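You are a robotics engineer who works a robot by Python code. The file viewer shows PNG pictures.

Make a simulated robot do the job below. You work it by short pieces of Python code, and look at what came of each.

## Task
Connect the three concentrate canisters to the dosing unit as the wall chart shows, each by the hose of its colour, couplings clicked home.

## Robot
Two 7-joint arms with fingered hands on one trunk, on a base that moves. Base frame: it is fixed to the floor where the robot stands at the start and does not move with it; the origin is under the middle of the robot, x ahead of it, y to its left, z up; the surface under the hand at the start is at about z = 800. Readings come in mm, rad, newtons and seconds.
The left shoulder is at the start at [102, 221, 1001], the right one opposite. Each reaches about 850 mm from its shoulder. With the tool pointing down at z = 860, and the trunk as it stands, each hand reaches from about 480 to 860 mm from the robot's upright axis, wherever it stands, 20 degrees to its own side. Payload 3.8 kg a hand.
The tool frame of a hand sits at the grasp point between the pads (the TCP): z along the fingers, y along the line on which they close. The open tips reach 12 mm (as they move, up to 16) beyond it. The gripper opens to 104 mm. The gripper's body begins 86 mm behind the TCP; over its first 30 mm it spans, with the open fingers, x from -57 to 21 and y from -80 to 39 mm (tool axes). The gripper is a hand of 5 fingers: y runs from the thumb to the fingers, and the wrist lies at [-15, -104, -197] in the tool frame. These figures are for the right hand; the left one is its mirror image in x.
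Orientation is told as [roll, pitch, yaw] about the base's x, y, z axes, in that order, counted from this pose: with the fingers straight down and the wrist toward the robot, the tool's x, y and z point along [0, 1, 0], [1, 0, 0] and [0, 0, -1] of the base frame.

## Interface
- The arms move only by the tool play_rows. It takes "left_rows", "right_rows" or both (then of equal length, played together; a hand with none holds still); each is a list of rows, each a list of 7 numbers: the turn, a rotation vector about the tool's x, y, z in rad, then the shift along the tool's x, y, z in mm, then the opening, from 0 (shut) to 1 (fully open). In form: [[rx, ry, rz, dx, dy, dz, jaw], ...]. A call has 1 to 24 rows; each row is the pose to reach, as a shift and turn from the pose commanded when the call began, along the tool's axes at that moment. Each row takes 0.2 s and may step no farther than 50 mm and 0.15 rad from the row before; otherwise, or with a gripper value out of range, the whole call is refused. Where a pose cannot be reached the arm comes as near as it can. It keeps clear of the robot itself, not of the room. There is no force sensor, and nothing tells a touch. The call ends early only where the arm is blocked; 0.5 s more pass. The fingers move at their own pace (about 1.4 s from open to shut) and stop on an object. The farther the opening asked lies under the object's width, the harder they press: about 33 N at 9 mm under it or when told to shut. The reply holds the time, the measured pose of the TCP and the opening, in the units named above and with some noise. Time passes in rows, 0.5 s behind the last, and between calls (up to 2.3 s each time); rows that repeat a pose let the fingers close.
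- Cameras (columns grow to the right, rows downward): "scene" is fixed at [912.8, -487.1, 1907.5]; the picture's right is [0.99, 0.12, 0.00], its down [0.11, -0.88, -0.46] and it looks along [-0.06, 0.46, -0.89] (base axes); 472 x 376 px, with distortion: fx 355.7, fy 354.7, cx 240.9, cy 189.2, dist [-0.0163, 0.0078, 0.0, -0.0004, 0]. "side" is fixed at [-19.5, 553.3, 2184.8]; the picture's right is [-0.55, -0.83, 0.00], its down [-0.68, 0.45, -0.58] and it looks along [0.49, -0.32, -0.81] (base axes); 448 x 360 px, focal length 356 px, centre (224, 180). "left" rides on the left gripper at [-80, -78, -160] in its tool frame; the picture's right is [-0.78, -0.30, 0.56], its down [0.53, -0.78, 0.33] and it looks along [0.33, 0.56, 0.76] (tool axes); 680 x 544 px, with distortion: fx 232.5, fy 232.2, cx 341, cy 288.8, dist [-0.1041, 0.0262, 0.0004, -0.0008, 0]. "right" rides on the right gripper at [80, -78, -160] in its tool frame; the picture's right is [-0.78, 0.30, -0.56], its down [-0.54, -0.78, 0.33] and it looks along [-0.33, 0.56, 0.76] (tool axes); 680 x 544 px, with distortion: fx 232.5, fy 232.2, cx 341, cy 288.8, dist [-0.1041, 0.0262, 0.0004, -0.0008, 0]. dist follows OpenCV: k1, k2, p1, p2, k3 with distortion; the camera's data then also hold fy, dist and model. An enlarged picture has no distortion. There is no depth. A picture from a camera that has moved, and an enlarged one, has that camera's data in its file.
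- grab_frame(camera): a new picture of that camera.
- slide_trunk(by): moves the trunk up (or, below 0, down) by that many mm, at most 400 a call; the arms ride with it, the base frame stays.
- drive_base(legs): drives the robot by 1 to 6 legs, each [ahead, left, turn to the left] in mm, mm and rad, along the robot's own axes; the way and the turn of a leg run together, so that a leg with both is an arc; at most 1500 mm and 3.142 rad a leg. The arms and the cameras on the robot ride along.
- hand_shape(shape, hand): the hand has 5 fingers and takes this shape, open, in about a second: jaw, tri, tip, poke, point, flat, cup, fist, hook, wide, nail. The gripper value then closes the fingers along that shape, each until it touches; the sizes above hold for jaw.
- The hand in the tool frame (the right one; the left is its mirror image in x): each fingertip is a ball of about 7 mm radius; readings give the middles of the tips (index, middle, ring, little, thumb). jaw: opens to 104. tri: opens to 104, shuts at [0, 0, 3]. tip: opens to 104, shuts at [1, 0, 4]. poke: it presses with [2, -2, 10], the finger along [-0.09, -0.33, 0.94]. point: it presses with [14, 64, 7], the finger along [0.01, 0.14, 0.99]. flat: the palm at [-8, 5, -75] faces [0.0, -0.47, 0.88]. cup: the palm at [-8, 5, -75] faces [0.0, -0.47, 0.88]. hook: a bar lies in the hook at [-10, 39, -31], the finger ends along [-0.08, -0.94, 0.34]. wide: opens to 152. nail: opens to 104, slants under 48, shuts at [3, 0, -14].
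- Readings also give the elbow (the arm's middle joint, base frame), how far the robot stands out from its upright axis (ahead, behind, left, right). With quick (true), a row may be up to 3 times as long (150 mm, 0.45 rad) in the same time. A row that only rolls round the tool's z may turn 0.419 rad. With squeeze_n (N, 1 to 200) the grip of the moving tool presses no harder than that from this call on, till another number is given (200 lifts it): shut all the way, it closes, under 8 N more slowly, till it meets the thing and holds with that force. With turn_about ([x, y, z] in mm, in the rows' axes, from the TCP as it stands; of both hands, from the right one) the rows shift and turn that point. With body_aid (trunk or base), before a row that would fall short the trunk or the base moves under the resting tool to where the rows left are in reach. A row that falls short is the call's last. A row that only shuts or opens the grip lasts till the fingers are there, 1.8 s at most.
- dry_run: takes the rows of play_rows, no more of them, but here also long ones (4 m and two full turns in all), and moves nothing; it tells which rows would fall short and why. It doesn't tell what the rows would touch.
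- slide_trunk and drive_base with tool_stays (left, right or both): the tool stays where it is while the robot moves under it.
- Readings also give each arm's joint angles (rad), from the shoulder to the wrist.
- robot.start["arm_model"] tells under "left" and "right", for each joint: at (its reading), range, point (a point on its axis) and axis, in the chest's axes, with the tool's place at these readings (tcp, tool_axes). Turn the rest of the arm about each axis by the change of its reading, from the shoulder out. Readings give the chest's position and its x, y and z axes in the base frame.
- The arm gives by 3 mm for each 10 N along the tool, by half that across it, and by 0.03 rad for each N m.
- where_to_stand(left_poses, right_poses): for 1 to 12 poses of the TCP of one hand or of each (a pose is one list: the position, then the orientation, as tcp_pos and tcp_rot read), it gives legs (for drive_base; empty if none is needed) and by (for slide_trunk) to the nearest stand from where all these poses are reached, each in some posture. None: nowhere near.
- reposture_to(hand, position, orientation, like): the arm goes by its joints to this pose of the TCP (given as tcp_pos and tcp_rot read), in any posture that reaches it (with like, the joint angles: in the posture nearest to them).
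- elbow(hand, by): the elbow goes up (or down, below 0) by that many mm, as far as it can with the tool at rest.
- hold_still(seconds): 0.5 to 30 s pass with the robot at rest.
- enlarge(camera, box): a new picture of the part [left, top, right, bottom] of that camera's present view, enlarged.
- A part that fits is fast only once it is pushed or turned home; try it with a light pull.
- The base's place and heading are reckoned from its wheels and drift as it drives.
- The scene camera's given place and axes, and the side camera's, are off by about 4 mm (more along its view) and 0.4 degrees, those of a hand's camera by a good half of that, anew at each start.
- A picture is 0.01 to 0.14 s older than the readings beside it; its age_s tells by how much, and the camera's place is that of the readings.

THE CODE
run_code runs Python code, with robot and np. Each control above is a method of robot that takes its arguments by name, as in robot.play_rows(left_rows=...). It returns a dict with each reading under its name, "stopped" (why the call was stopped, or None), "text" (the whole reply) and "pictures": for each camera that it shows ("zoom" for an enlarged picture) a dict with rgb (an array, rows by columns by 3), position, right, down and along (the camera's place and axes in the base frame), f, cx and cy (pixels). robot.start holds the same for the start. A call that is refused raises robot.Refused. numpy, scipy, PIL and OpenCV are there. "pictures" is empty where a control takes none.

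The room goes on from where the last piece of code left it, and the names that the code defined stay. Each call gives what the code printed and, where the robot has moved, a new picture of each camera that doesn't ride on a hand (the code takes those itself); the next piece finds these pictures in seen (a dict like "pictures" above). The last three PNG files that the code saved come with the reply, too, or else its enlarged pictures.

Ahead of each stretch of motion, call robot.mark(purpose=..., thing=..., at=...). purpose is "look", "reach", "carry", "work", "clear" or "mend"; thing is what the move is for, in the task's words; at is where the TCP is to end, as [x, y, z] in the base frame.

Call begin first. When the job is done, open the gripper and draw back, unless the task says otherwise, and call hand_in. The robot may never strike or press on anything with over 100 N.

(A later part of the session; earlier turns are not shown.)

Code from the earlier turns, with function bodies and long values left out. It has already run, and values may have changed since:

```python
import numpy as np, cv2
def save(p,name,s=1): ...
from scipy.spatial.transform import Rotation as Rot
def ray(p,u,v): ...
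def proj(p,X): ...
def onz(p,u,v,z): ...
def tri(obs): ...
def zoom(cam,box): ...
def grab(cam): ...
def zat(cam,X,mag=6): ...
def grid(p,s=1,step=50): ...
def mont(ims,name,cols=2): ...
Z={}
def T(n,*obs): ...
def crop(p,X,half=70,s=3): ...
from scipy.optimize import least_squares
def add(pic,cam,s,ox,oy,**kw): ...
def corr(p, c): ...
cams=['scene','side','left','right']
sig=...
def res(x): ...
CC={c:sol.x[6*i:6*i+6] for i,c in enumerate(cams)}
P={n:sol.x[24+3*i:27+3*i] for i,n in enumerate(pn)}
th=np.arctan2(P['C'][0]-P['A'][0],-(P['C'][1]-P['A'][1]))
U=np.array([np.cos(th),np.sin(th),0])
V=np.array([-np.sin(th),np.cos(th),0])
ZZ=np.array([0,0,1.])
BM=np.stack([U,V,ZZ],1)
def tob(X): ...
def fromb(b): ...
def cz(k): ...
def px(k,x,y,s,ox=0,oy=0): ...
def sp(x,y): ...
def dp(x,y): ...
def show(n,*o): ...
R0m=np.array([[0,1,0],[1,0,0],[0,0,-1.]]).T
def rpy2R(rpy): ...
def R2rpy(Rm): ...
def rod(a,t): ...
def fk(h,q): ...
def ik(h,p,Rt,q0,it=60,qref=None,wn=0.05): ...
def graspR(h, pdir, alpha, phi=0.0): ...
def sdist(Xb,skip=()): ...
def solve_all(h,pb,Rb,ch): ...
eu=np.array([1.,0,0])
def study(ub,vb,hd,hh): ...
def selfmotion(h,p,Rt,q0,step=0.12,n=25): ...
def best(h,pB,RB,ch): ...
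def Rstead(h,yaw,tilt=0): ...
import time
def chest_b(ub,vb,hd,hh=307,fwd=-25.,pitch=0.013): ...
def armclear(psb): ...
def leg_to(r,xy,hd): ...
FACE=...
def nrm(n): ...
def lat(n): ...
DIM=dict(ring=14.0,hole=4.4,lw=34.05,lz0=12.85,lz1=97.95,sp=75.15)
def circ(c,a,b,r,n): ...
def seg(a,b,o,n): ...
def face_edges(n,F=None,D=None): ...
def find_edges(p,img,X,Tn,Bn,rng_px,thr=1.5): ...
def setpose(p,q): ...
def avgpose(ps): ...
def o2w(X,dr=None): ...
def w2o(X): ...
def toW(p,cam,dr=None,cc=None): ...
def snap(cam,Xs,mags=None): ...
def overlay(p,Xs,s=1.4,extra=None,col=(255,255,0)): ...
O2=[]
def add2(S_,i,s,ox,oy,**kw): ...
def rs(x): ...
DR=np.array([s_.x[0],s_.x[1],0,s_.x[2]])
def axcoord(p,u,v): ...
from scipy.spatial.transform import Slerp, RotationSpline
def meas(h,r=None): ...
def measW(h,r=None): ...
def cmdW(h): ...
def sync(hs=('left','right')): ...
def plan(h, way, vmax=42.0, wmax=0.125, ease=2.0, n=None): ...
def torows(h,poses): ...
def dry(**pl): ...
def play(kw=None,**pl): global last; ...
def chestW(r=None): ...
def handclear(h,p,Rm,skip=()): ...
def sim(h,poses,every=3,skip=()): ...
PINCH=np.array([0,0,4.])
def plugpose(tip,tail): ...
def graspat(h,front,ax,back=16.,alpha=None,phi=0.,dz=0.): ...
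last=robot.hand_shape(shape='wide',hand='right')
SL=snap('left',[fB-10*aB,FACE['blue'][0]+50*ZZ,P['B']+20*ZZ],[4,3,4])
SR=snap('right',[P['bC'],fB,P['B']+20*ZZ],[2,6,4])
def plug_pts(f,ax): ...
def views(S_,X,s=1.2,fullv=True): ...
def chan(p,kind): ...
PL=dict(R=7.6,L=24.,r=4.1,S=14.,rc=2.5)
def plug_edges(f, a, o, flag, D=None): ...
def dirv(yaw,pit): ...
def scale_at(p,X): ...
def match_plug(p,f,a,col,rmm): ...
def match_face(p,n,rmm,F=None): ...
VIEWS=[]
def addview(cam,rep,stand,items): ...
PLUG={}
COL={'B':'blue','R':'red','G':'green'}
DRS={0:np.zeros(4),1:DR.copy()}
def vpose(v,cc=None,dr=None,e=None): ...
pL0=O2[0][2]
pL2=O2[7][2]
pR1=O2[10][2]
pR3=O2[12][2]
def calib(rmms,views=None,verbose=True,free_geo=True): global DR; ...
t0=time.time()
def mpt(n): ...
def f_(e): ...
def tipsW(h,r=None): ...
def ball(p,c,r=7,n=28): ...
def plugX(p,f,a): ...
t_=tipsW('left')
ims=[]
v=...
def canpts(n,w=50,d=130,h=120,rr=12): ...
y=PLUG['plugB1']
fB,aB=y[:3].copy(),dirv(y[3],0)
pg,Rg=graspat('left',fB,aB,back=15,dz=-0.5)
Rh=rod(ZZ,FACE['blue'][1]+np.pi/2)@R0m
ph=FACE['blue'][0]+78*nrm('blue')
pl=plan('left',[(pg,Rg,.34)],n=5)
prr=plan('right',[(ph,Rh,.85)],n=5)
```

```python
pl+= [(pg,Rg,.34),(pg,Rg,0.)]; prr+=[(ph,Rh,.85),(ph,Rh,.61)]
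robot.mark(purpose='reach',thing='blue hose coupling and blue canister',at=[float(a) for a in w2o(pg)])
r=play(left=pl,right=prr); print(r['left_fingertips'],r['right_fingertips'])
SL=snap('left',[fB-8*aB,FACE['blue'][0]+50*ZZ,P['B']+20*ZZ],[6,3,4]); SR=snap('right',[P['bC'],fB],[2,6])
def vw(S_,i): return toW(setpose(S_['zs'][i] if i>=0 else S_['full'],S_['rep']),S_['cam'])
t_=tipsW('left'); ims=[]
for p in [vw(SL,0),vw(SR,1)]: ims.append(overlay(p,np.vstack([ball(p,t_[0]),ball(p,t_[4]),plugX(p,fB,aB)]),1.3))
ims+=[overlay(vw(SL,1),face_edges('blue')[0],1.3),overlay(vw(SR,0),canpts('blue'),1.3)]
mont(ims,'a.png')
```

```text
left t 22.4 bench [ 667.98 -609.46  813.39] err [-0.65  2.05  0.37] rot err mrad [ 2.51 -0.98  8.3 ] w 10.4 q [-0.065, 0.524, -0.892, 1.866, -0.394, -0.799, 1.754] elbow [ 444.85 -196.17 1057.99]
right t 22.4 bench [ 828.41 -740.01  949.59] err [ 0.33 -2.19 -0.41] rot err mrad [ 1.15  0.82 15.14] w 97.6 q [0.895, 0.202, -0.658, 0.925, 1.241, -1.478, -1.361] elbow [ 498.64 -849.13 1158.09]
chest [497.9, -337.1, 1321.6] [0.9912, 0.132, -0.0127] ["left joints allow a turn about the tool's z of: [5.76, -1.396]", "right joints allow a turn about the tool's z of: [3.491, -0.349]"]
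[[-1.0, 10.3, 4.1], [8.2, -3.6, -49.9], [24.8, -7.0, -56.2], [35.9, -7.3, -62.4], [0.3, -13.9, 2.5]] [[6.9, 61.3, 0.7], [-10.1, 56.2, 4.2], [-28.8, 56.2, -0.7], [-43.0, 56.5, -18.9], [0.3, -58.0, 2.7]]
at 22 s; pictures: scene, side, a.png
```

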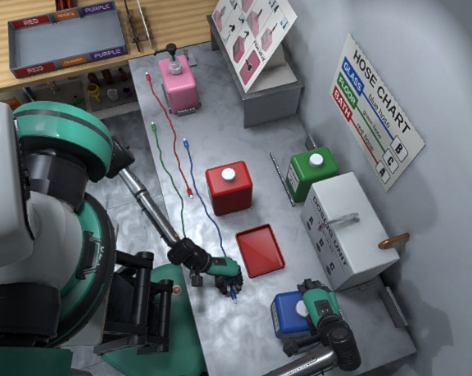

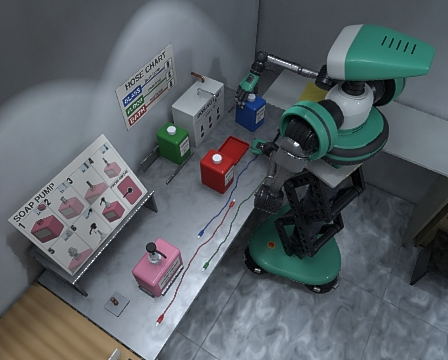

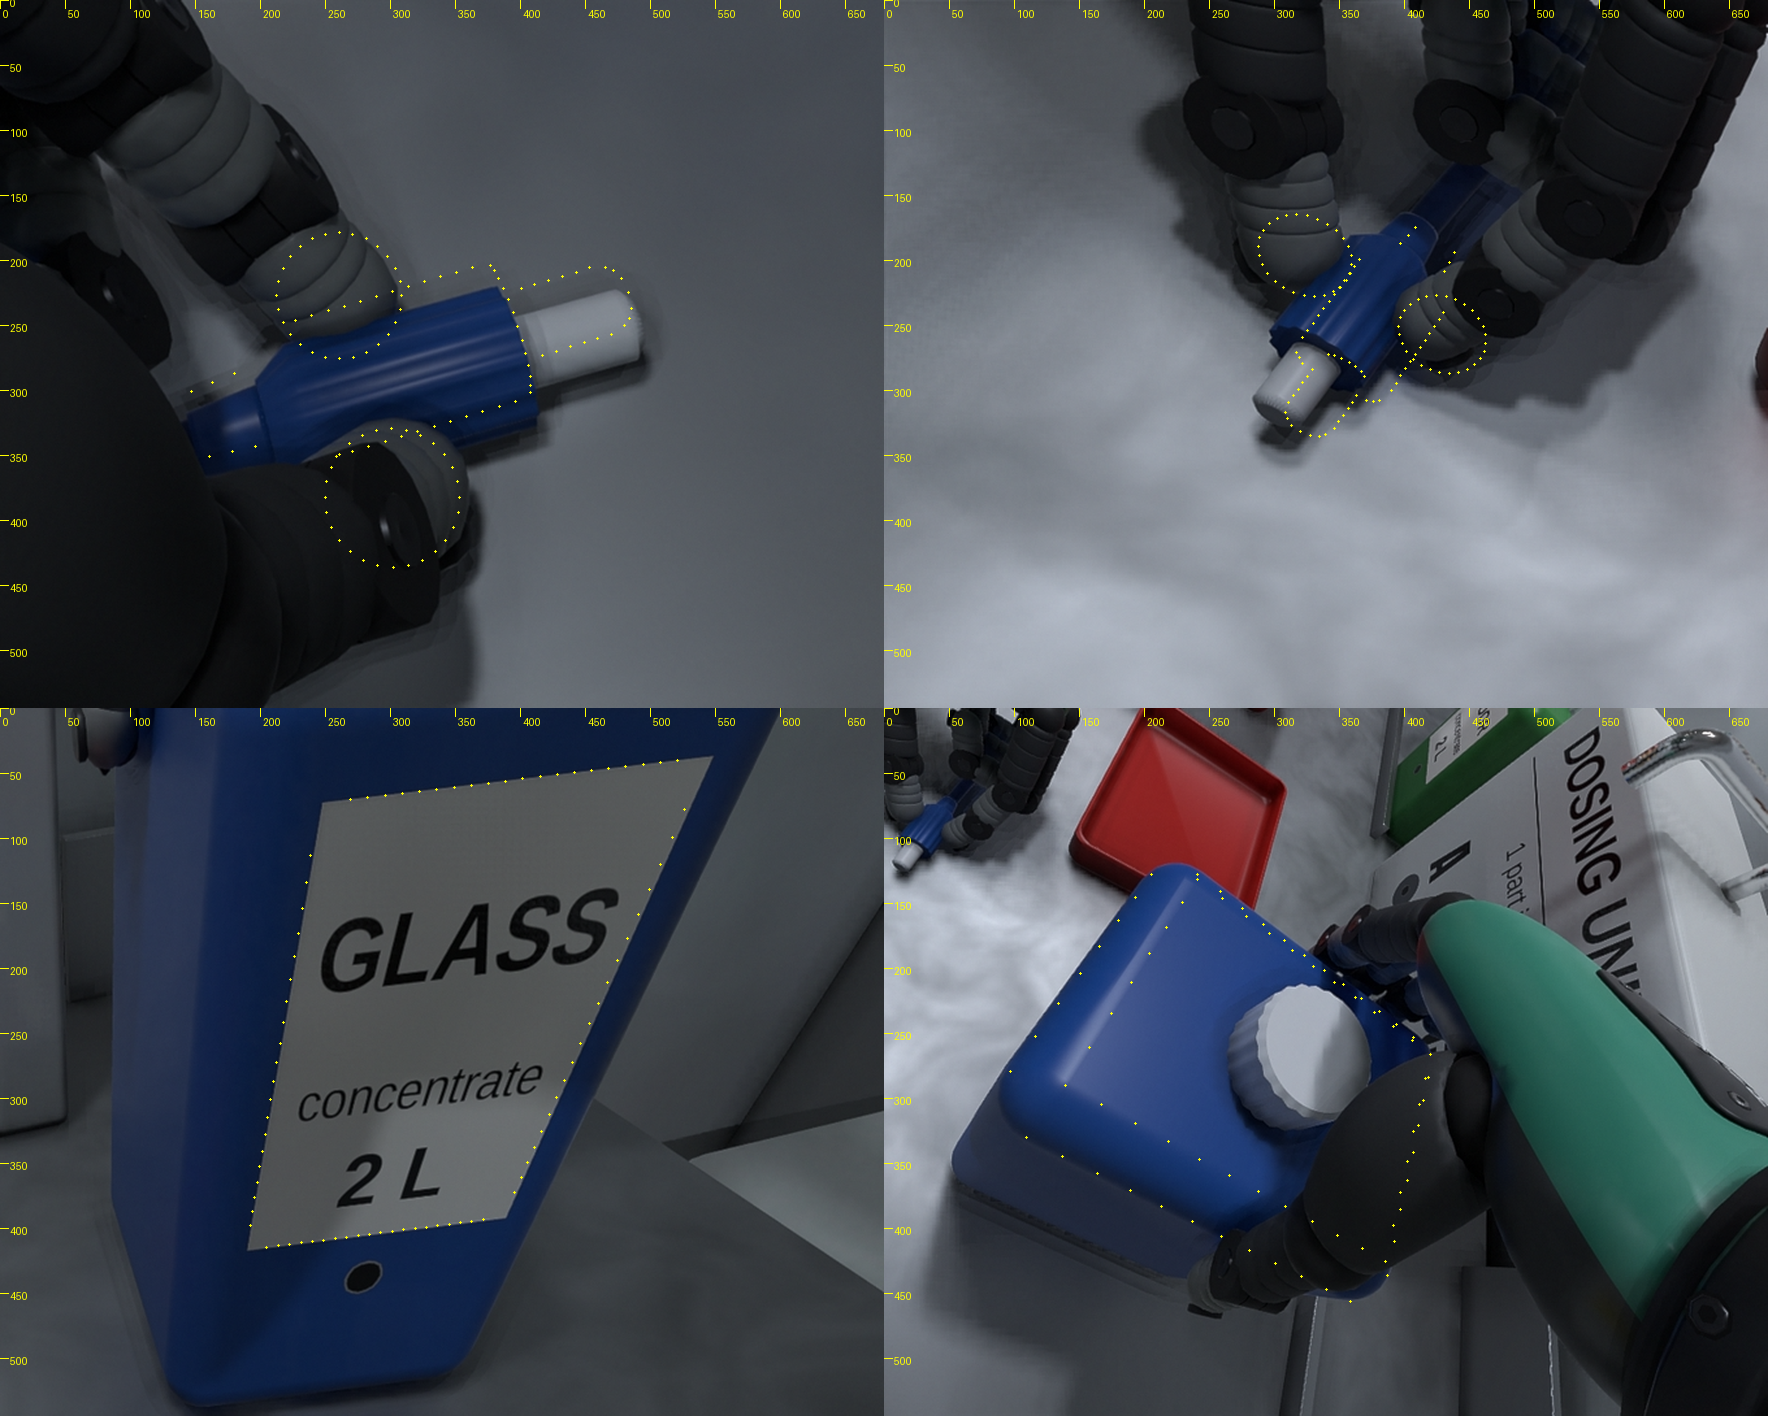

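```python
def refine_view(S_,items,rmms=(3,2,1.2,.8),sd=(.8,.002),verbose=True):
    # corrects this snapshot's camera pose against the faces; items: (zoom index, face)
    base=toW(dict(S_['rep']),S_['cam']); e=np.zeros(6); s6=np.array([sd[0]]*3+[sd[1]]*3)
    for rmm in rmms:
        M=[]
        for i,n in items:
            chan(S_['zs'][i],'min'); p=setpose(S_['zs'][i],corr(base,e)); uv,nn,ok=match_face(p,n,rmm); M.append((p,face_edges(n)[0][ok],uv[ok],nn[ok]))
        def f(x):
            q=corr(base,x); return np.concatenate([((np.atleast_2d(proj(setpose(p,q),X))-uv)*nn).sum(1)/.6 for p,X,uv,nn in M]+[2.5*x/s6])
        s=least_squares(f,e,x_scale=s6,loss='soft_l1',f_scale=2.); e=s.x
    S_['pose']=corr(base,e); S_['e']=e
    if verbose: print(S_['cam'],'view shift',tob(S_['pose']['position']-base['position']),'mrad',e[3:]*1000,'n',len(s.fun)-6,'med px %.2f'%(np.median(np.abs(s.fun[:-6]))*.6))
def vw(S_,i):
    pic=S_['zs'][i] if i>=0 else S_['full']
    return setpose(pic,S_['pose']) if 'pose' in S_ else toW(setpose(pic,S_['rep']),S_['cam'])
def fit_plug(ps,f,a,col,rmms=(4,3,2,1.2,.8,.6),sd=(3,.1),use=None,pri=None):
    b1=np.cross(a,ZZ); b1/=np.linalg.norm(b1); b2=np.cross(b1,a); x=np.zeros(5); s5=np.array([sd[0]]*3+[sd[1]]*2)
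    def pose(x): aa=a+x[3]*b1+x[4]*b2; return f+x[:3],aa/np.linalg.norm(aa)
    for p in ps: chan(p,col); chan(p,'min')
    for rmm in rmms:
        M=[]
        for k,p in enumerate(ps):
            fl,uv,nn,ok=match_plug(p,*pose(x),col,rmm)
            if use is not None: ok&=use(k,p,plug_edges(*pose(x),p['position'],fl),pose(x))
            M.append((p,fl,uv[ok],nn[ok],ok,scale_at(p,f)))
        def g(x): return np.concatenate([((np.atleast_2d(proj(p,plug_edges(*pose(x),p['position'],fl)[0]))[ok]-uv)*nn).sum(1)/np.hypot(.6,.08/sc) for p,fl,uv,nn,ok,sc in M]+[x/s5*2]+([pri(*pose(x))] if pri else []))
        s=least_squares(g,x,x_scale=s5,loss='cauchy',f_scale=max(1,rmm*2)); x=s.x
    cov=np.linalg.inv(s.jac.T@s.jac); print('plug fit n',[len(m[2]) for m in M],'med %.2f'%np.median(np.abs(s.fun)),'sd',np.sqrt(np.diag(cov))*[2,2,2,115,115])
    return (*pose(x),[m[2] for m in M])
refine_view(SL,[(1,'blue'),(2,'unit')])
f1,a1,ed=fit_plug([vw(SL,0)],fB-3*U,aB,'blue'); print(tob(f1),tob(a1))
f2,a2,ed=fit_plug([vw(SL,0),vw(SR,1)],fB-3*U,aB,'blue'); print(tob(f2),tob(a2),tob(t_[0]),tob(t_[4]))
mont([overlay(p,plugX(p,f2,a2),1.3,e) for p,e in zip([vw(SL,0),vw(SR,1)],ed)],'a.png')
```

```text
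left view shift [ 0.92 -0.15 -0.41] mrad [-0.2   1.02 -1.09] n 176 med px 0.08
plug fit n [52] med 0.55 sd [0.76 0.13 1.55 0.63 1.23]
[ 664.17 -627.6   814.98] [-0.01 -1.   -0.01]
plug fit n [54, 44] med 1.04 sd [0.09 0.08 0.17 0.29 0.64]
[ 665.1  -628.13  812.8 ] [-0.02 -1.    0.  ] [ 678.32 -612.34  810.44] [ 654.1  -610.71  811.09]
at 22 s; pictures: a.png
```

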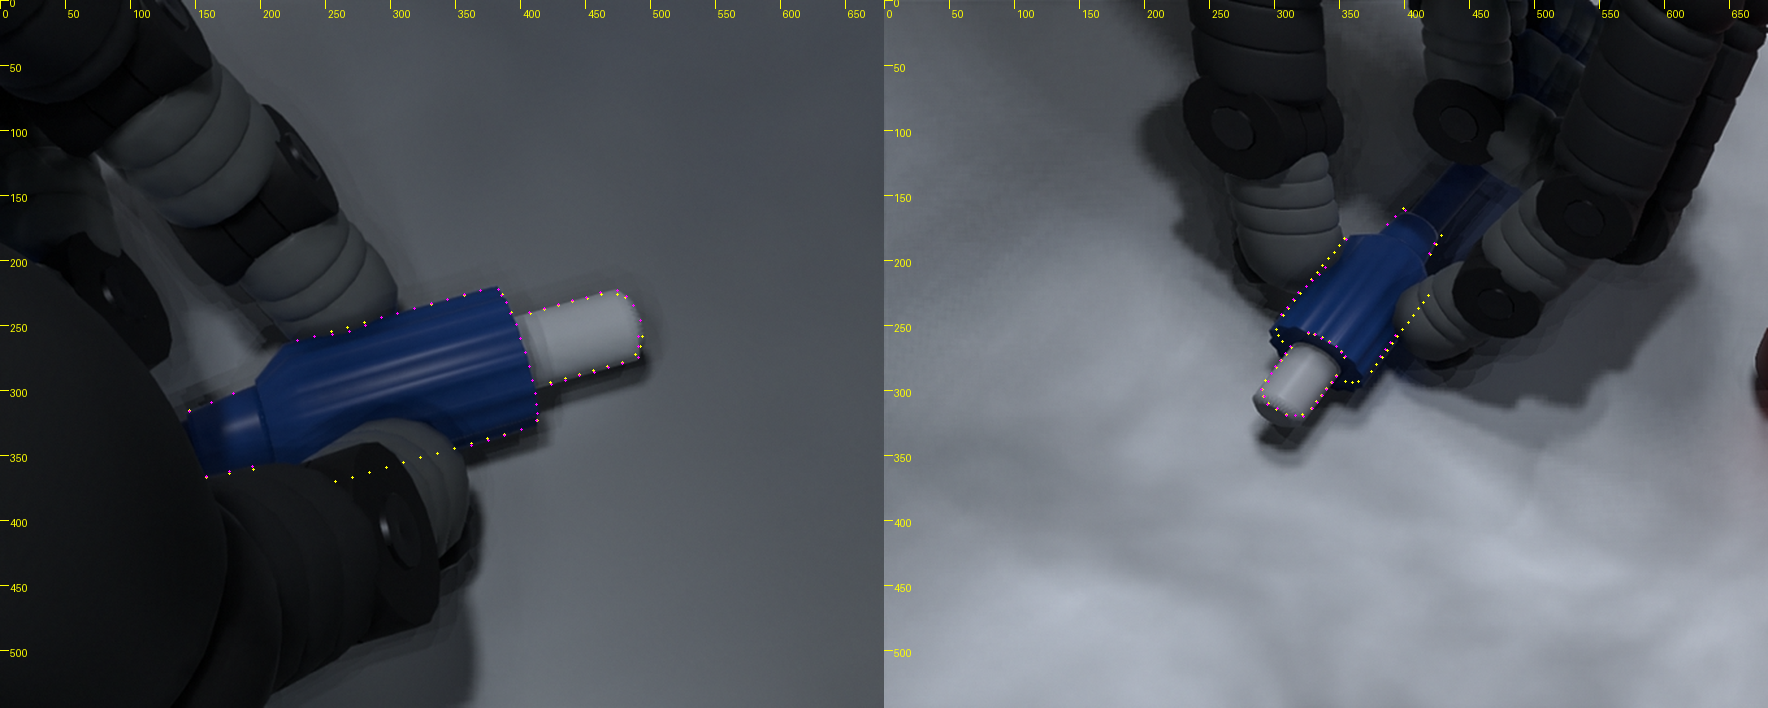

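```python
HELD={}
def hold(h,f,a):
    p,Rm=measW(h); HELD[h]=(Rm.T@(f-p),Rm.T@a); print('held in tool',HELD[h], 'alpha',np.degrees(np.arcsin(HELD[h][1][2])))
def align(a,b):
    v=np.cross(a,b); s=np.linalg.norm(v); return np.eye(3) if s<1e-9 else rod(v/s,np.arctan2(s,a@b))
def plug_to(h,front,n,phi,Rnom=None):
    ft,at=HELD[h]; Rm=graspR(h,n,np.arcsin(at[2]),phi) if Rnom is None else Rnom
    Rm=align(Rm@at,n)@Rm; return front-Rm@ft,Rm
hold('left',f2,a2)
cp,ca=chestW(); chb=(tob(cp),BM.T@ca)
for phi in(.4,.55,.7,.85):
    p,Rm=plug_to('left',FACE['blue'][0]+4*nrm('blue'),nrm('blue'),phi); b=best('left',tob(p),BM.T@Rm,chb); print(phi,None if b is None else (round(b[0],2),b[1],b[2]),handclear('left',*plug_to('left',FACE['blue'][0],nrm('blue'),phi)))
PHI=.7
pp,Rp=plug_to('left',FACE['blue'][0]-26*nrm('blue'),nrm('blue'),PHI)
p0,Rc=cmdW('left'); sl=Slerp([0,1],Rot.from_matrix([Rc,Rp]))
pl=plan('left',[(p0+28*ZZ-4*V,sl(.05).as_matrix(),0),(fromb([684,-690,862]),sl(.7).as_matrix(),0),(pp,Rp,0)])
sim('left',pl,2); r=dry(left=pl)
r=dry(left=plan('left',[(p0+28*ZZ-4*V,sl(.05).as_matrix(),0),(fromb([684,-690,862]),sl(.7).as_matrix(),0),(pp,Rp,0),(pp+35*nrm('blue'),Rp,0)]))
```

```text
held in tool (array([-15.52,  -3.12,  10.32]), array([-0.85, -0.04,  0.53])) alpha 31.822886095970436
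0.4 (np.float64(0.44), array([ 0.3 , -0.27, -0.79,  1.2 , -0.5 , -1.61,  2.83]), (np.float64(68.50646716401923), 'blue')) (8, 'blue', 0)
0.55 (np.float64(0.6), array([ 0.22, -0.22, -0.74,  1.34, -0.45, -1.51,  2.81]), (np.float64(68.76731729496139), 'blue')) (8, 'blue', 0)
0.7 (np.float64(0.72), array([ 0.15, -0.18, -0.68,  1.44, -0.38, -1.41,  2.79]), (np.float64(68.3296751159129), 'blue')) (8, 'blue', 0)
0.85 (np.float64(0.79), array([ 0.09, -0.14, -0.63,  1.52, -0.28, -1.29,  2.76]), (np.float64(67.37215716929587), 'blue')) (8, 'blue', 0)
0 [ 669. -613.  823.] e0.0 q [-0.06  0.52 -0.89  1.89 -0.37 -0.83  1.75] lim0.62 elb [ 450. -196. 1056.] arm 105 bench hand (12, 'bench', 0)
2 [ 669. -625.  848.] e0.0 q [-0.1   0.44 -0.84  1.95 -0.39 -0.97  1.84] lim0.56 elb [ 433. -215. 1047.] arm 130 bench hand (37, 'bench', 0)
4 [ 671. -643.  856.] e0.0 q [-0.13  0.29 -0.8   1.92 -0.44 -1.08  1.96] lim0.59 elb [ 413. -251. 1036.] arm 139 bench hand (45, 'bench', 0)
6 [ 675. -662.  860.] e0.0 q [-0.14  0.14 -0.77  1.86 -0.5  -1.18  2.1 ] lim0.54 elb [ 397. -292. 1029.] arm 146 bench hand (48, 'bench', 5)
8 [ 681. -681.  862.] e0.0 q [-0.14 -0.01 -0.73  1.79 -0.55 -1.25  2.25] lim0.39 elb [ 386. -333. 1030.] arm 141 blue hand (49, 'bench', 4)
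10 [ 687. -696.  861.] e0.0 q [-0.12 -0.15 -0.68  1.7  -0.59 -1.31  2.4 ] lim0.25 elb [ 381. -371. 1035.] arm 128 blue hand (48, 'bench', 4)
12 [ 700. -709.  855.] e0.0 q [-0.08 -0.27 -0.6   1.59 -0.6  -1.33  2.56] lim0.13 elb [ 383. -407. 1044.] arm 109 blue hand (42, 'blue', 0)
14 [ 708. -714.  851.] e0.0 q [-0.06 -0.33 -0.56  1.52 -0.6  -1.34  2.64] lim0.07 elb [ 388. -424. 1049.] arm 98 blue hand (34, 'blue', 0)
dry: [15] every row is in reach
left fingertips at the last pose, as now bent (base frame): [[941.0, -342.0, 842.0], [902.0, -337.0, 883.0], [886.0, -346.0, 884.0], [875.0, -351.0, 884.0], [946.0, -359.0, 858.0]]
dry: [16] every row is in reach
left fingertips at the last pose, as now bent (base frame): [[975.0, -333.0, 842.0], [936.0, -328.0, 883.0], [920.0, -336.0, 884.0], [909.0, -342.0, 884.0], [979.0, -350.0, 858.0]]
at 22 s; pictures: scene, side
```

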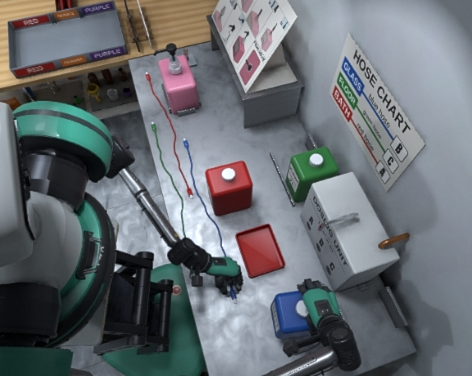

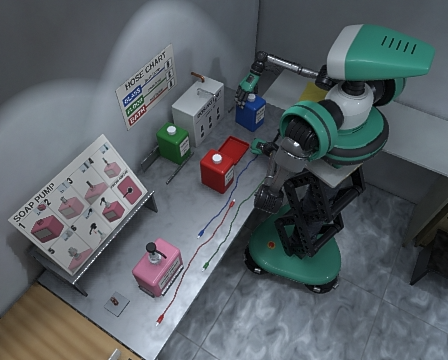

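```python
robot.mark(purpose='carry',thing='blue hose coupling to the blue canister',at=[float(a) for a in w2o(pp)])
r=play(left=pl); print(r['left_fingertips'])
def heldW(h):
    p,Rm=measW(h); return p+Rm@HELD[h][0],Rm@HELD[h][1]
f,a=heldW('left')
SL=snap('left',[f,FACE['blue'][0]+60*ZZ,P['B']+20*ZZ],[6,2.5,4]); SR=snap('right',[f,P['gP']+50*ZZ,P['A']],[6,5,5]); SS=snap('scene',[f+10*a],[6]); SD=snap('side',[f+10*a],[6])
def portX(n,k=0): return circ(FACE[n][0]+k*75*lat(n),lat(n),ZZ,4.4,20)[0]
mont([overlay(p,np.vstack([plugX(p,f,a),portX('blue'),face_edges('blue')[0],face_edges('green')[0],face_edges('unit')[0]]),s) for p,s in [(vw(SL,0),1.3),(vw(SL,1),1.3),(vw(SR,0),1.3),(vw(SS,0),1.85)]],'a.png')
mont([overlay(p,np.vstack([plugX(p,f,a),portX('blue'),face_edges('blue')[0],face_edges('green')[0],face_edges('unit')[0]]),s) for p,s in [(vw(SL,2),1),(vw(SR,1),1),(vw(SR,2),1),(vw(SD,0),1.5)]],'b.png')
```

```text
left t 25.9 bench [ 706.93 -712.9   850.89] err [-0.65  1.59 -0.03] rot err mrad [-6.16 -4.7   7.28] w 0.0 q [0.147, -0.077, -0.82, 1.534, -0.312, -1.466, 2.913] elbow [ 457.81 -374.76 1034.19]
chest [497.6, -337.0, 1321.2] [0.9912, 0.132, -0.0126] ["left joints allow a turn about the tool's z of: [4.712, -0.349]"]
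[[-2.7, -2.4, 0.9], [8.1, -3.6, -48.7], [24.4, -7.4, -57.7], [35.6, -8.0, -64.1], [7.2, 0.4, -0.8]]
at 26 s; pictures: scene, side, a.png, b.png
```

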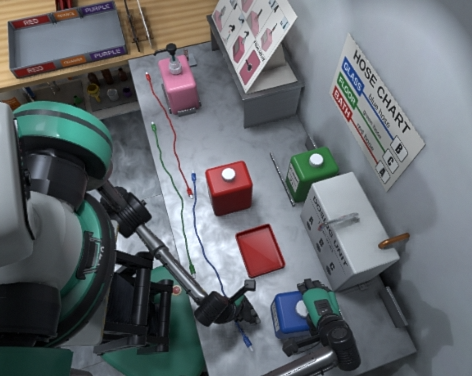

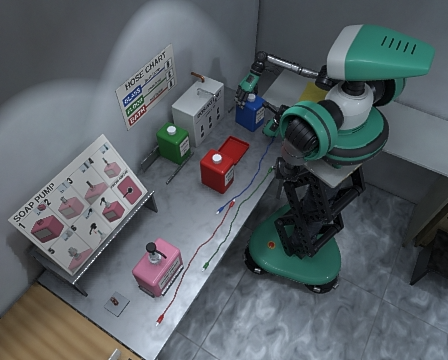

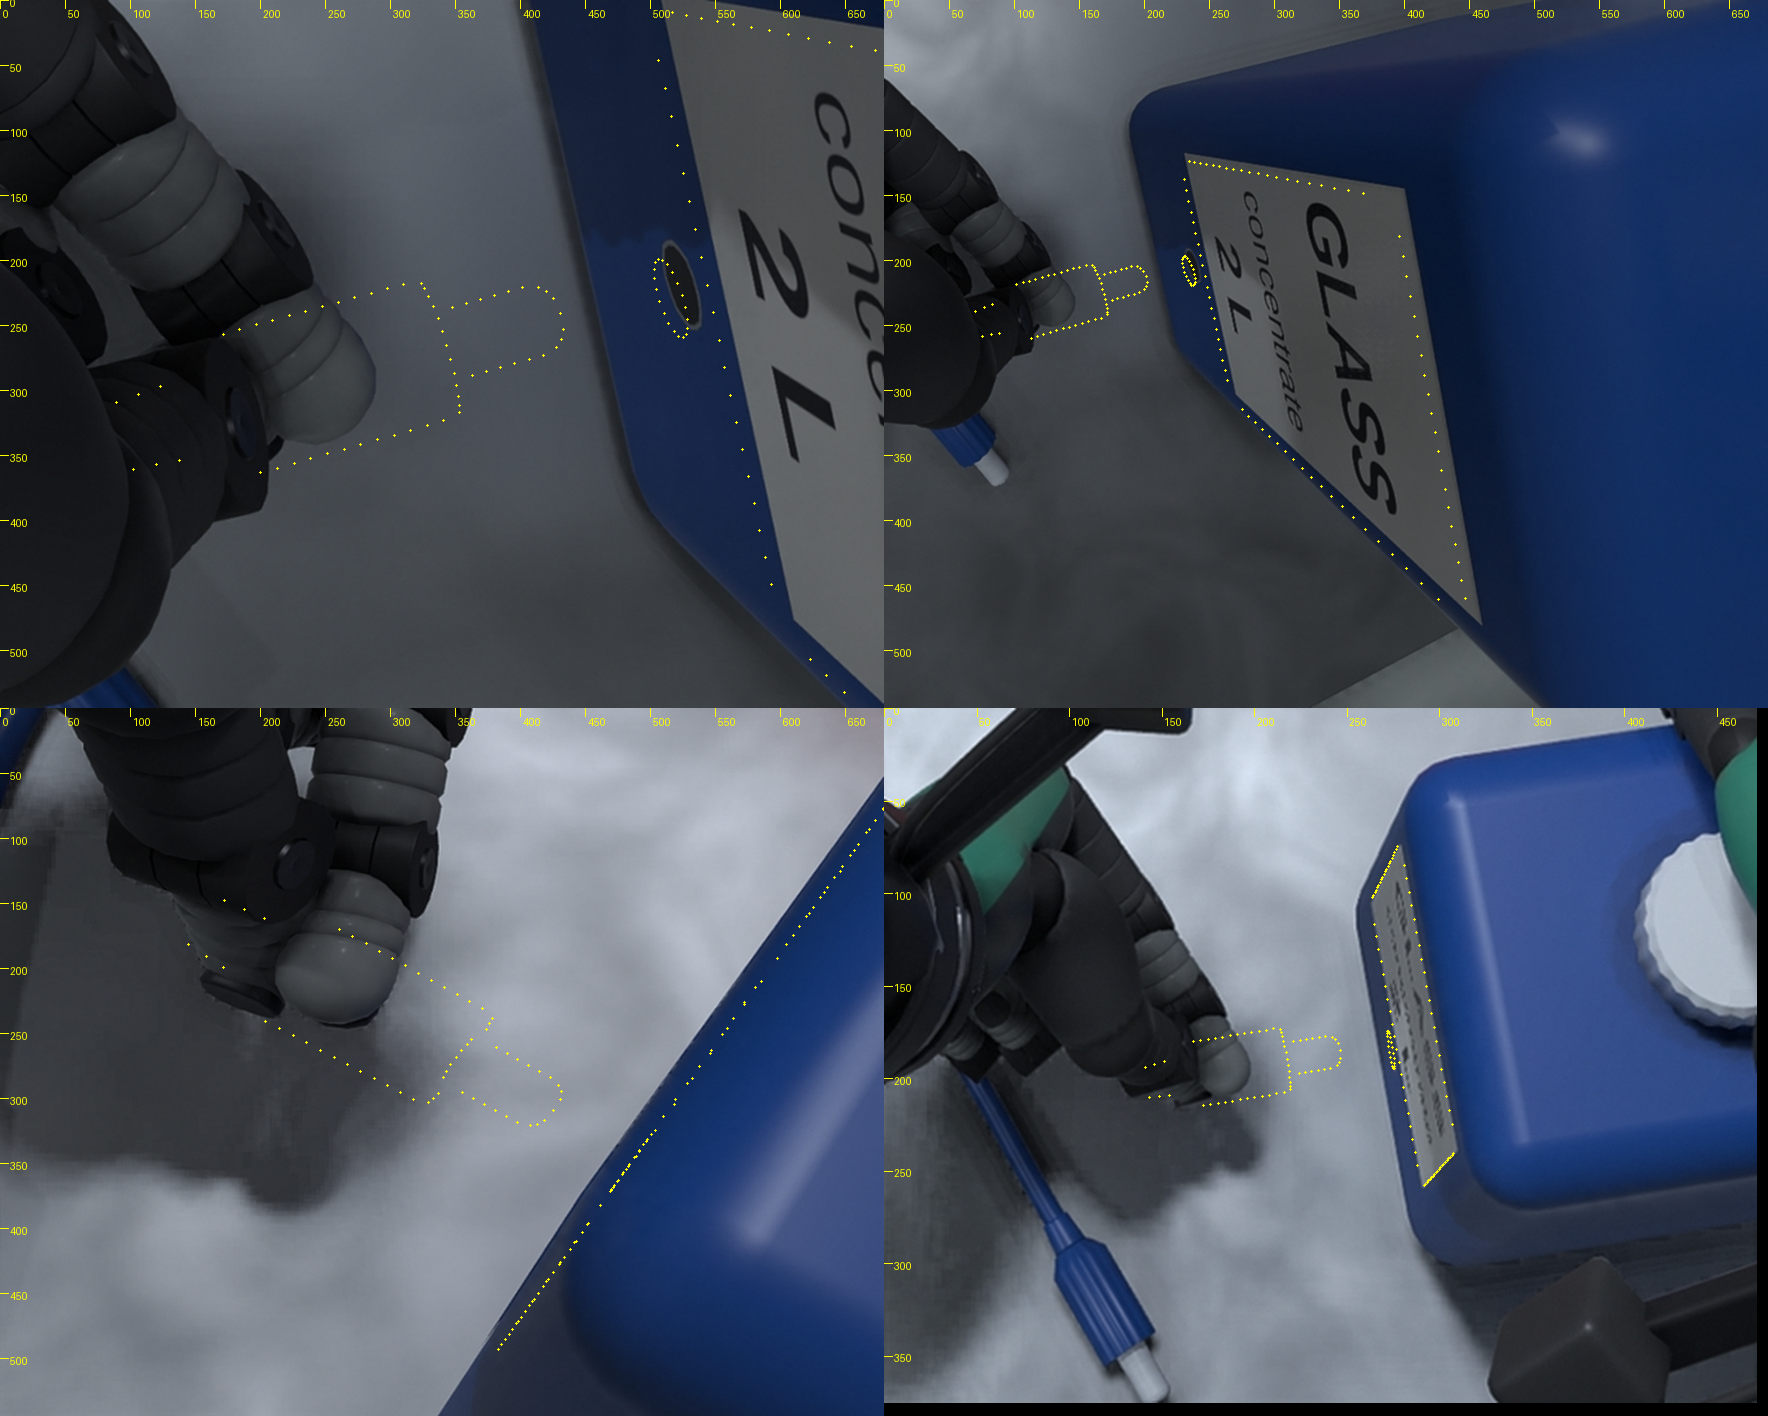

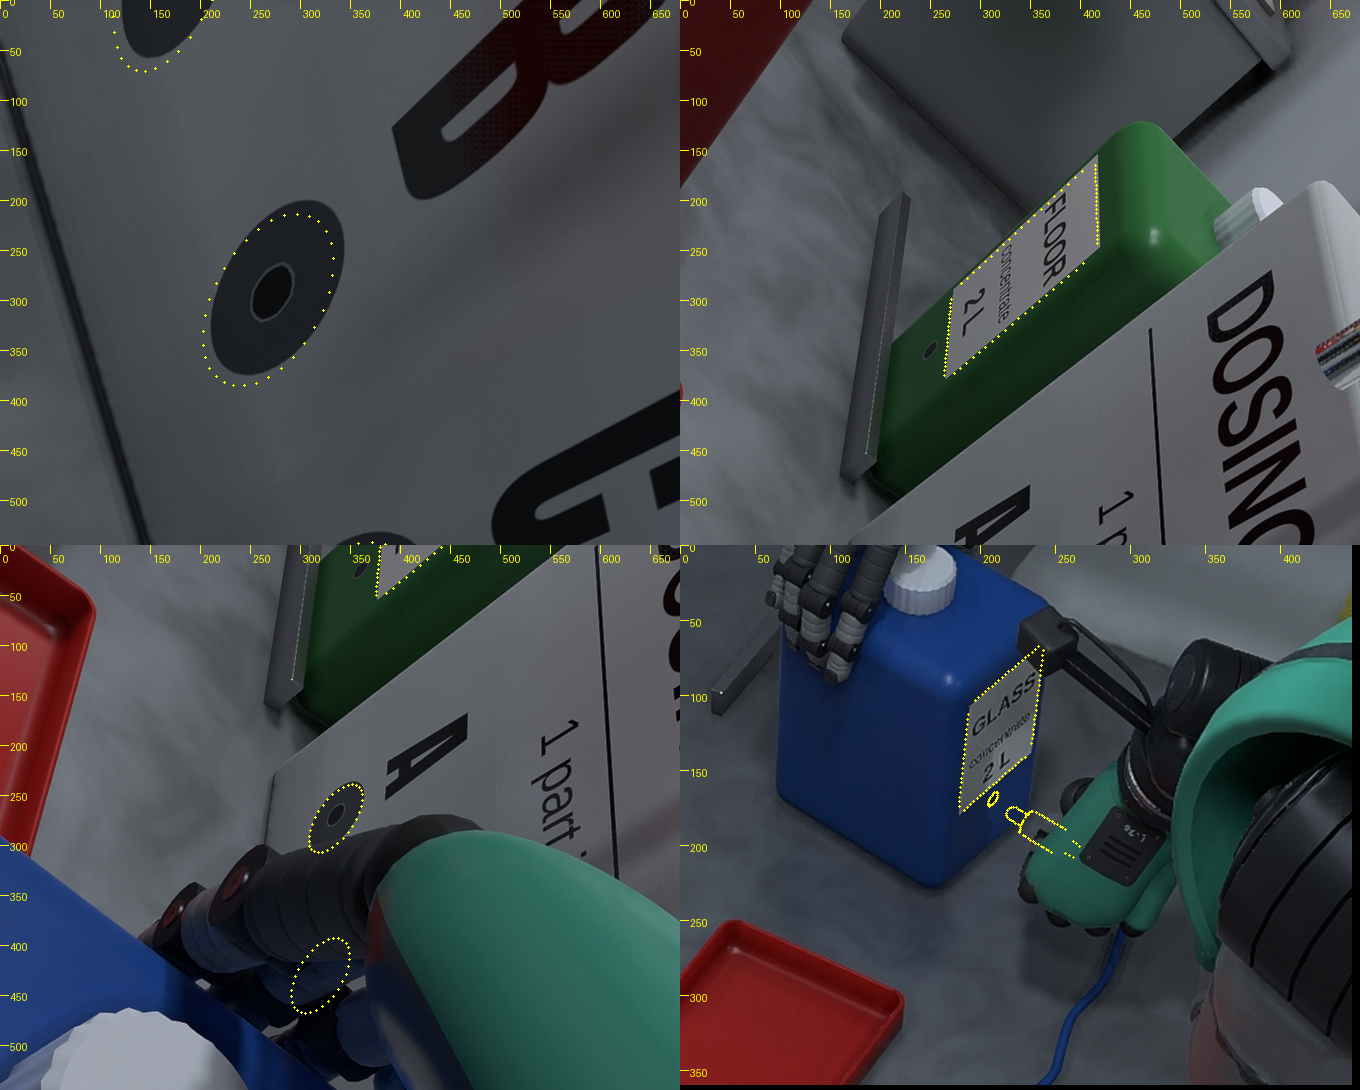

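```python
def camW(h,S_): return toW(dict(S_['rep']),h)
def cubeX(q,w=16,hh=16,d0=0,d1=-24,n=6):
    X=[]
    for a_ in(-1,1):
        for b_ in(-1,1):
            for t in np.linspace(0,1,n):
                X+=[(a_*w,b_*hh,d0+(d1-d0)*t),(w*(2*t-1),b_*hh,d0 if a_>0 else d1),(b_*w,hh*(2*t-1),d0 if a_>0 else d1)]
    return q['position']+np.array(X)@np.stack([q['right'],q['down'],q['along']])
ql,qr=camW('left',SL),camW('right',SR)
S1=snap('scene',[ql['position'],qr['position'],fromb([690,-760,810])]); S2=snap('side',[ql['position']]); S3=snap('right',[ql['position'],fromb([690,-765,810])],[4,5])
X=np.vstack([cubeX(ql),cubeX(qr)])
mont([overlay(crop(vw(S1,0),ql['position'],70,3),X,1.5),overlay(crop(vw(S1,1),qr['position'],70,3),X,1.5),overlay(crop(vw(S2,0),ql['position'],70,3),X,1.5),overlay(vw(S3,0),X,1.1)],'a.png')
mont([grid(vw(S1,2),1.8),grid(vw(S3,1),1.25)],'b.png')
```

```text
at 26 s; pictures: a.png, b.png
```

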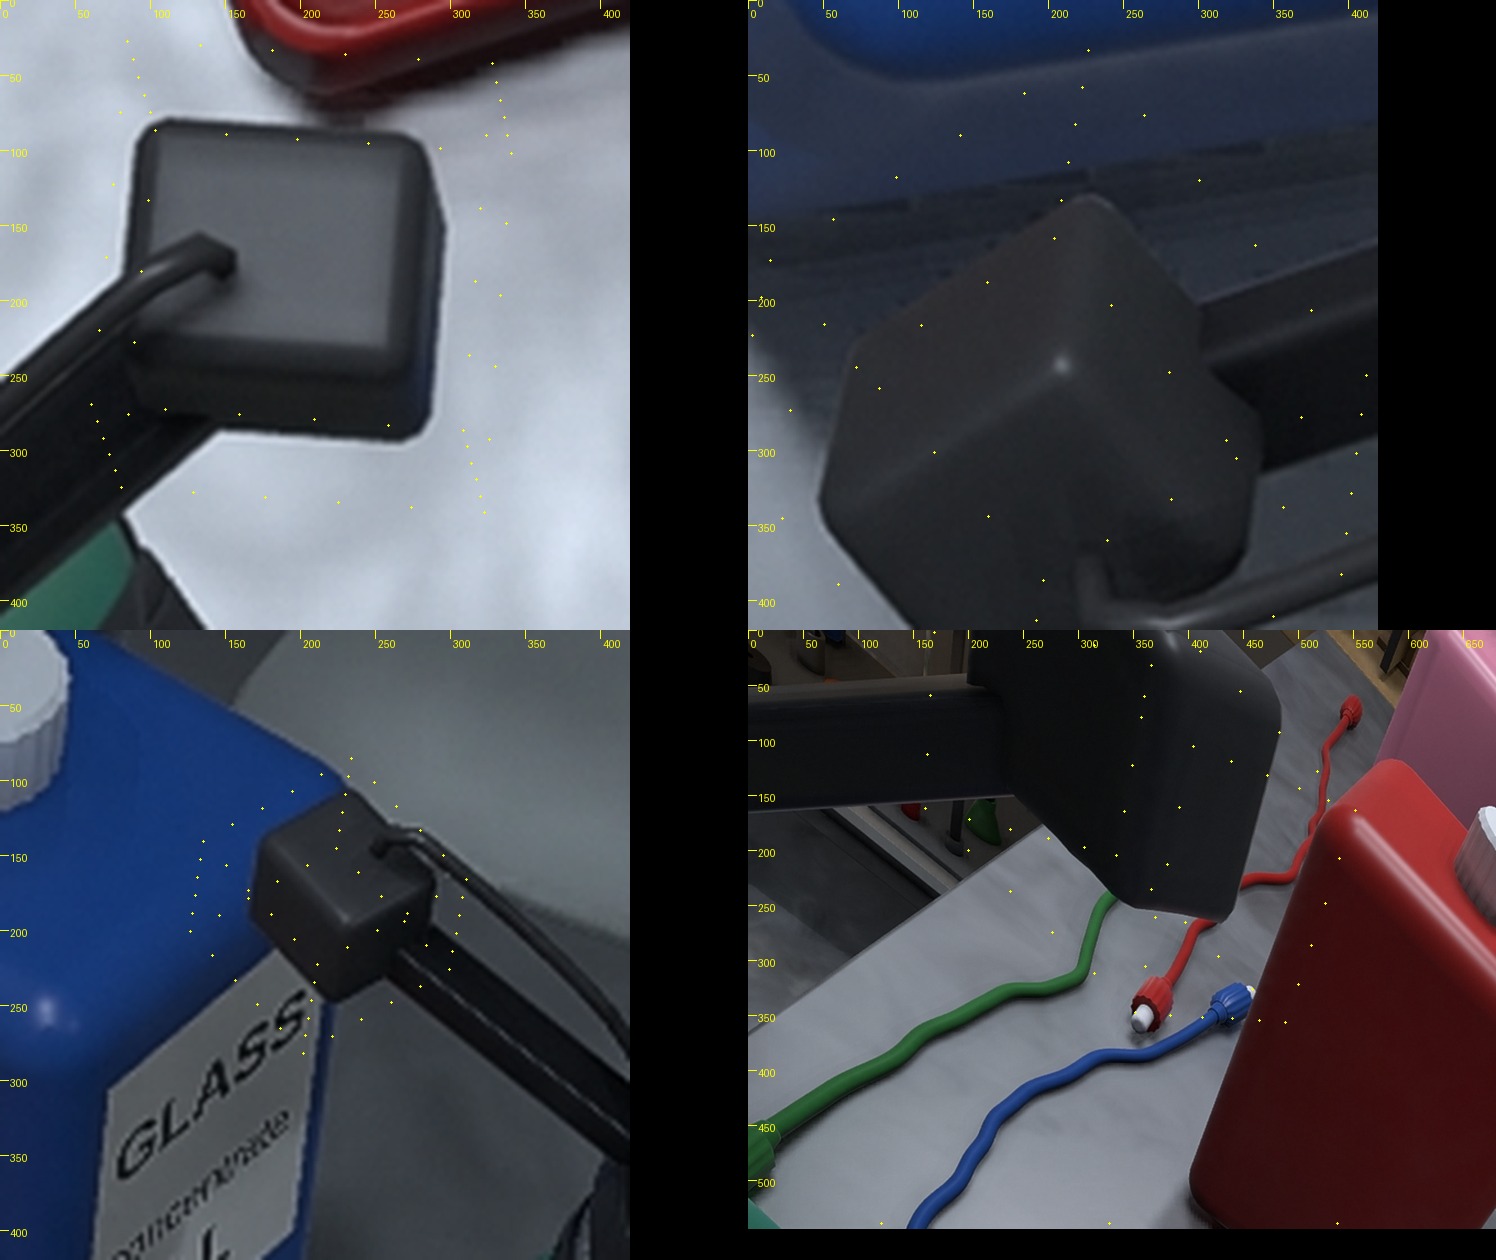

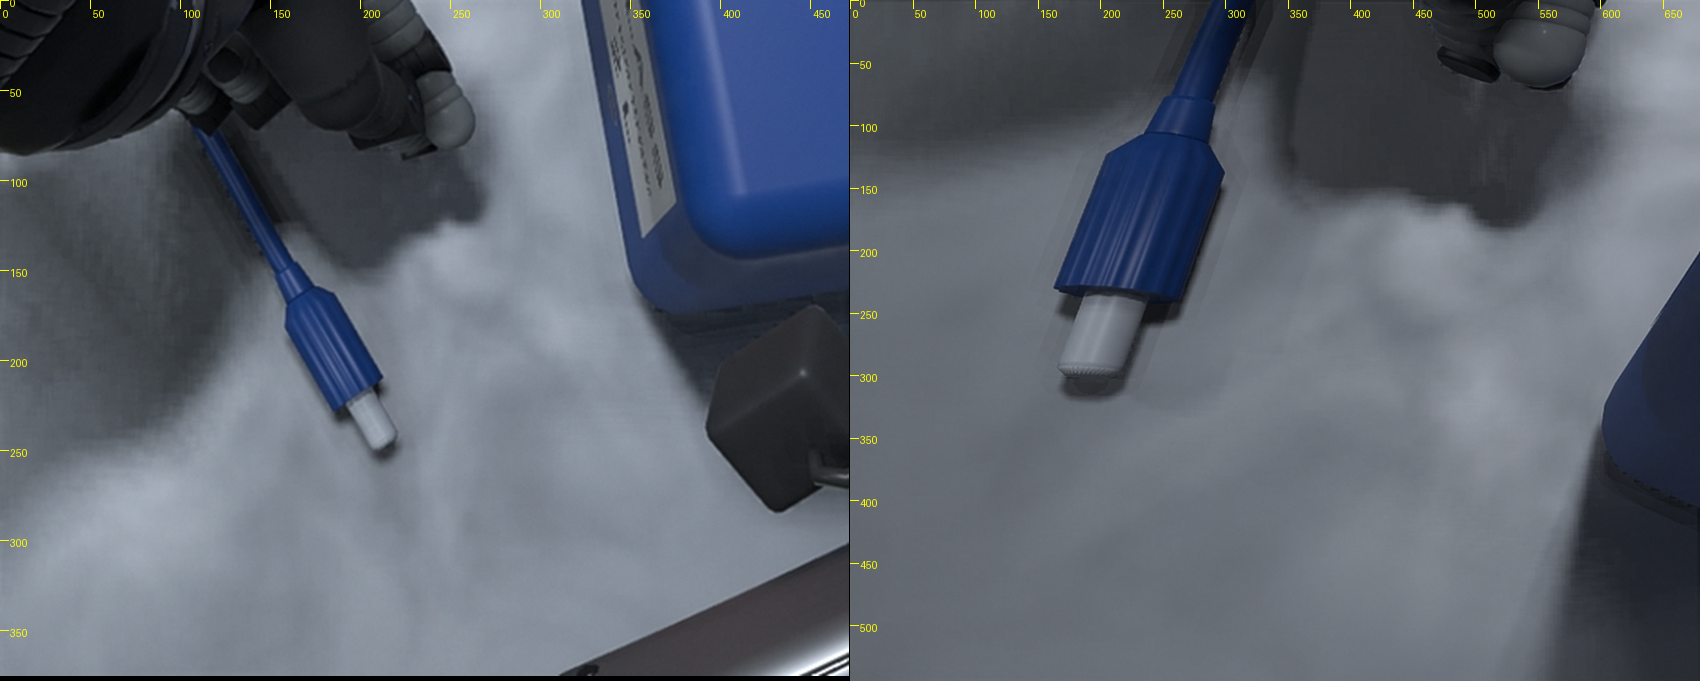

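```python
X=np.vstack([cubeX(ql,12,11,-2,-22),cubeX(qr,12,11,-2,-22)])
mont([overlay(crop(vw(S1,0),ql['position'],70,3),X,1.2),overlay(crop(vw(S1,1),qr['position'],70,3),X,1.2),overlay(crop(vw(S2,0),ql['position'],70,3),X,1.2),overlay(vw(S3,0),X,.9)],'a.png')
camT=dict(position=np.array([80,-78,-160.]),right=np.array([-0.78,0.30,-0.56]),down=np.array([-0.54,-0.78,0.33]),along=np.array([-0.33,0.56,0.76]))
CUBE=cubeX(camT,12.5,11.5,0,-23,9)
for al in (0,8,12,16,20,24,28):
    s=''
    for back in (14,18):
        row=[]
        for phi in (0,.2,.4,.6,.8):
            Rm=graspR('right',eu,np.radians(al),phi); p=np.array([956.4,-645,852.1])-back*eu-Rm@PINCH
            d=np.abs(p+CUBE@Rm.T-[1026.4,-570,917.1])-[70,135,115]; row.append(round(float((np.linalg.norm(np.maximum(d,0),axis=1)+np.minimum(d.max(1),0)).min()),1))
        s+=f' back{back} {row}'
    print(al,s)
# the dropped coupling
tp=onz(vw(S3,1),1090/1.25-850/1.25,368/1.25,810.1); tl=onz(vw(S3,1),(1190-850)/1.25,100/1.25,810.1); a=(tp-tl)/np.linalg.norm(tp-tl); f=tp-13*a
flat=lambda f,a:[(f[2]-810.1)/.1,a[2]/.003]
fB,aB,ed=fit_plug([vw(S3,1),vw(S1,2)],f,a,'blue',pri=flat); print(tob(fB),tob(aB))
mont([overlay(p,plugX(p,fB,aB),s,e) for p,e,s in zip([vw(S3,1),vw(S1,2)],ed,[1.2,1.7])],'b.png')
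print('unit top check',tob(tri([(setpose(Z['s_green'],vpose(VIEWS[0])),565/2,492/2),(setpose(Z['d_unit'],vpose(VIEWS[1])),(1230-944)/2,372/2)])[0]))
```

```text
0  back14 [-26.8, -11.8, -3.6, -6.2, -9.1] back18 [-26.8, -11.8, -3.6, -6.2, -9.1]
8  back14 [-16.7, -1.9, 5.8, 3.5, -1.9] back18 [-16.7, -1.9, 5.8, 3.5, -1.9]
12  back14 [-12.8, 1.9, 9.4, 7.4, 0.8] back18 [-12.8, 1.9, 9.4, 7.4, 0.8]
16  back14 [-9.7, 4.9, 12.2, 10.5, 3.4] back18 [-9.7, 4.9, 12.2, 10.5, 3.4]
20  back14 [-7.5, 7.1, 14.2, 12.9, 5.3] back18 [-7.5, 7.1, 14.2, 12.9, 5.3]
24  back14 [-2.1, 8.5, 15.5, 14.5, 6.5] back18 [-0.1, 9.4, 16.0, 14.5, 7.6]
28  back14 [7.7, 15.1, 20.0, 16.2, 13.6] back18 [11.1, 18.2, 22.1, 17.8, 17.0]
plug fit n [58, 62] med 0.65 sd [0.13 0.1  0.44 0.25 0.34]
[ 667.8  -766.97  818.59] [ 0.23 -0.97  0.  ]
unit top check [ 959.29 -437.35 1029.04]
at 26 s; pictures: a.png, b.png
```

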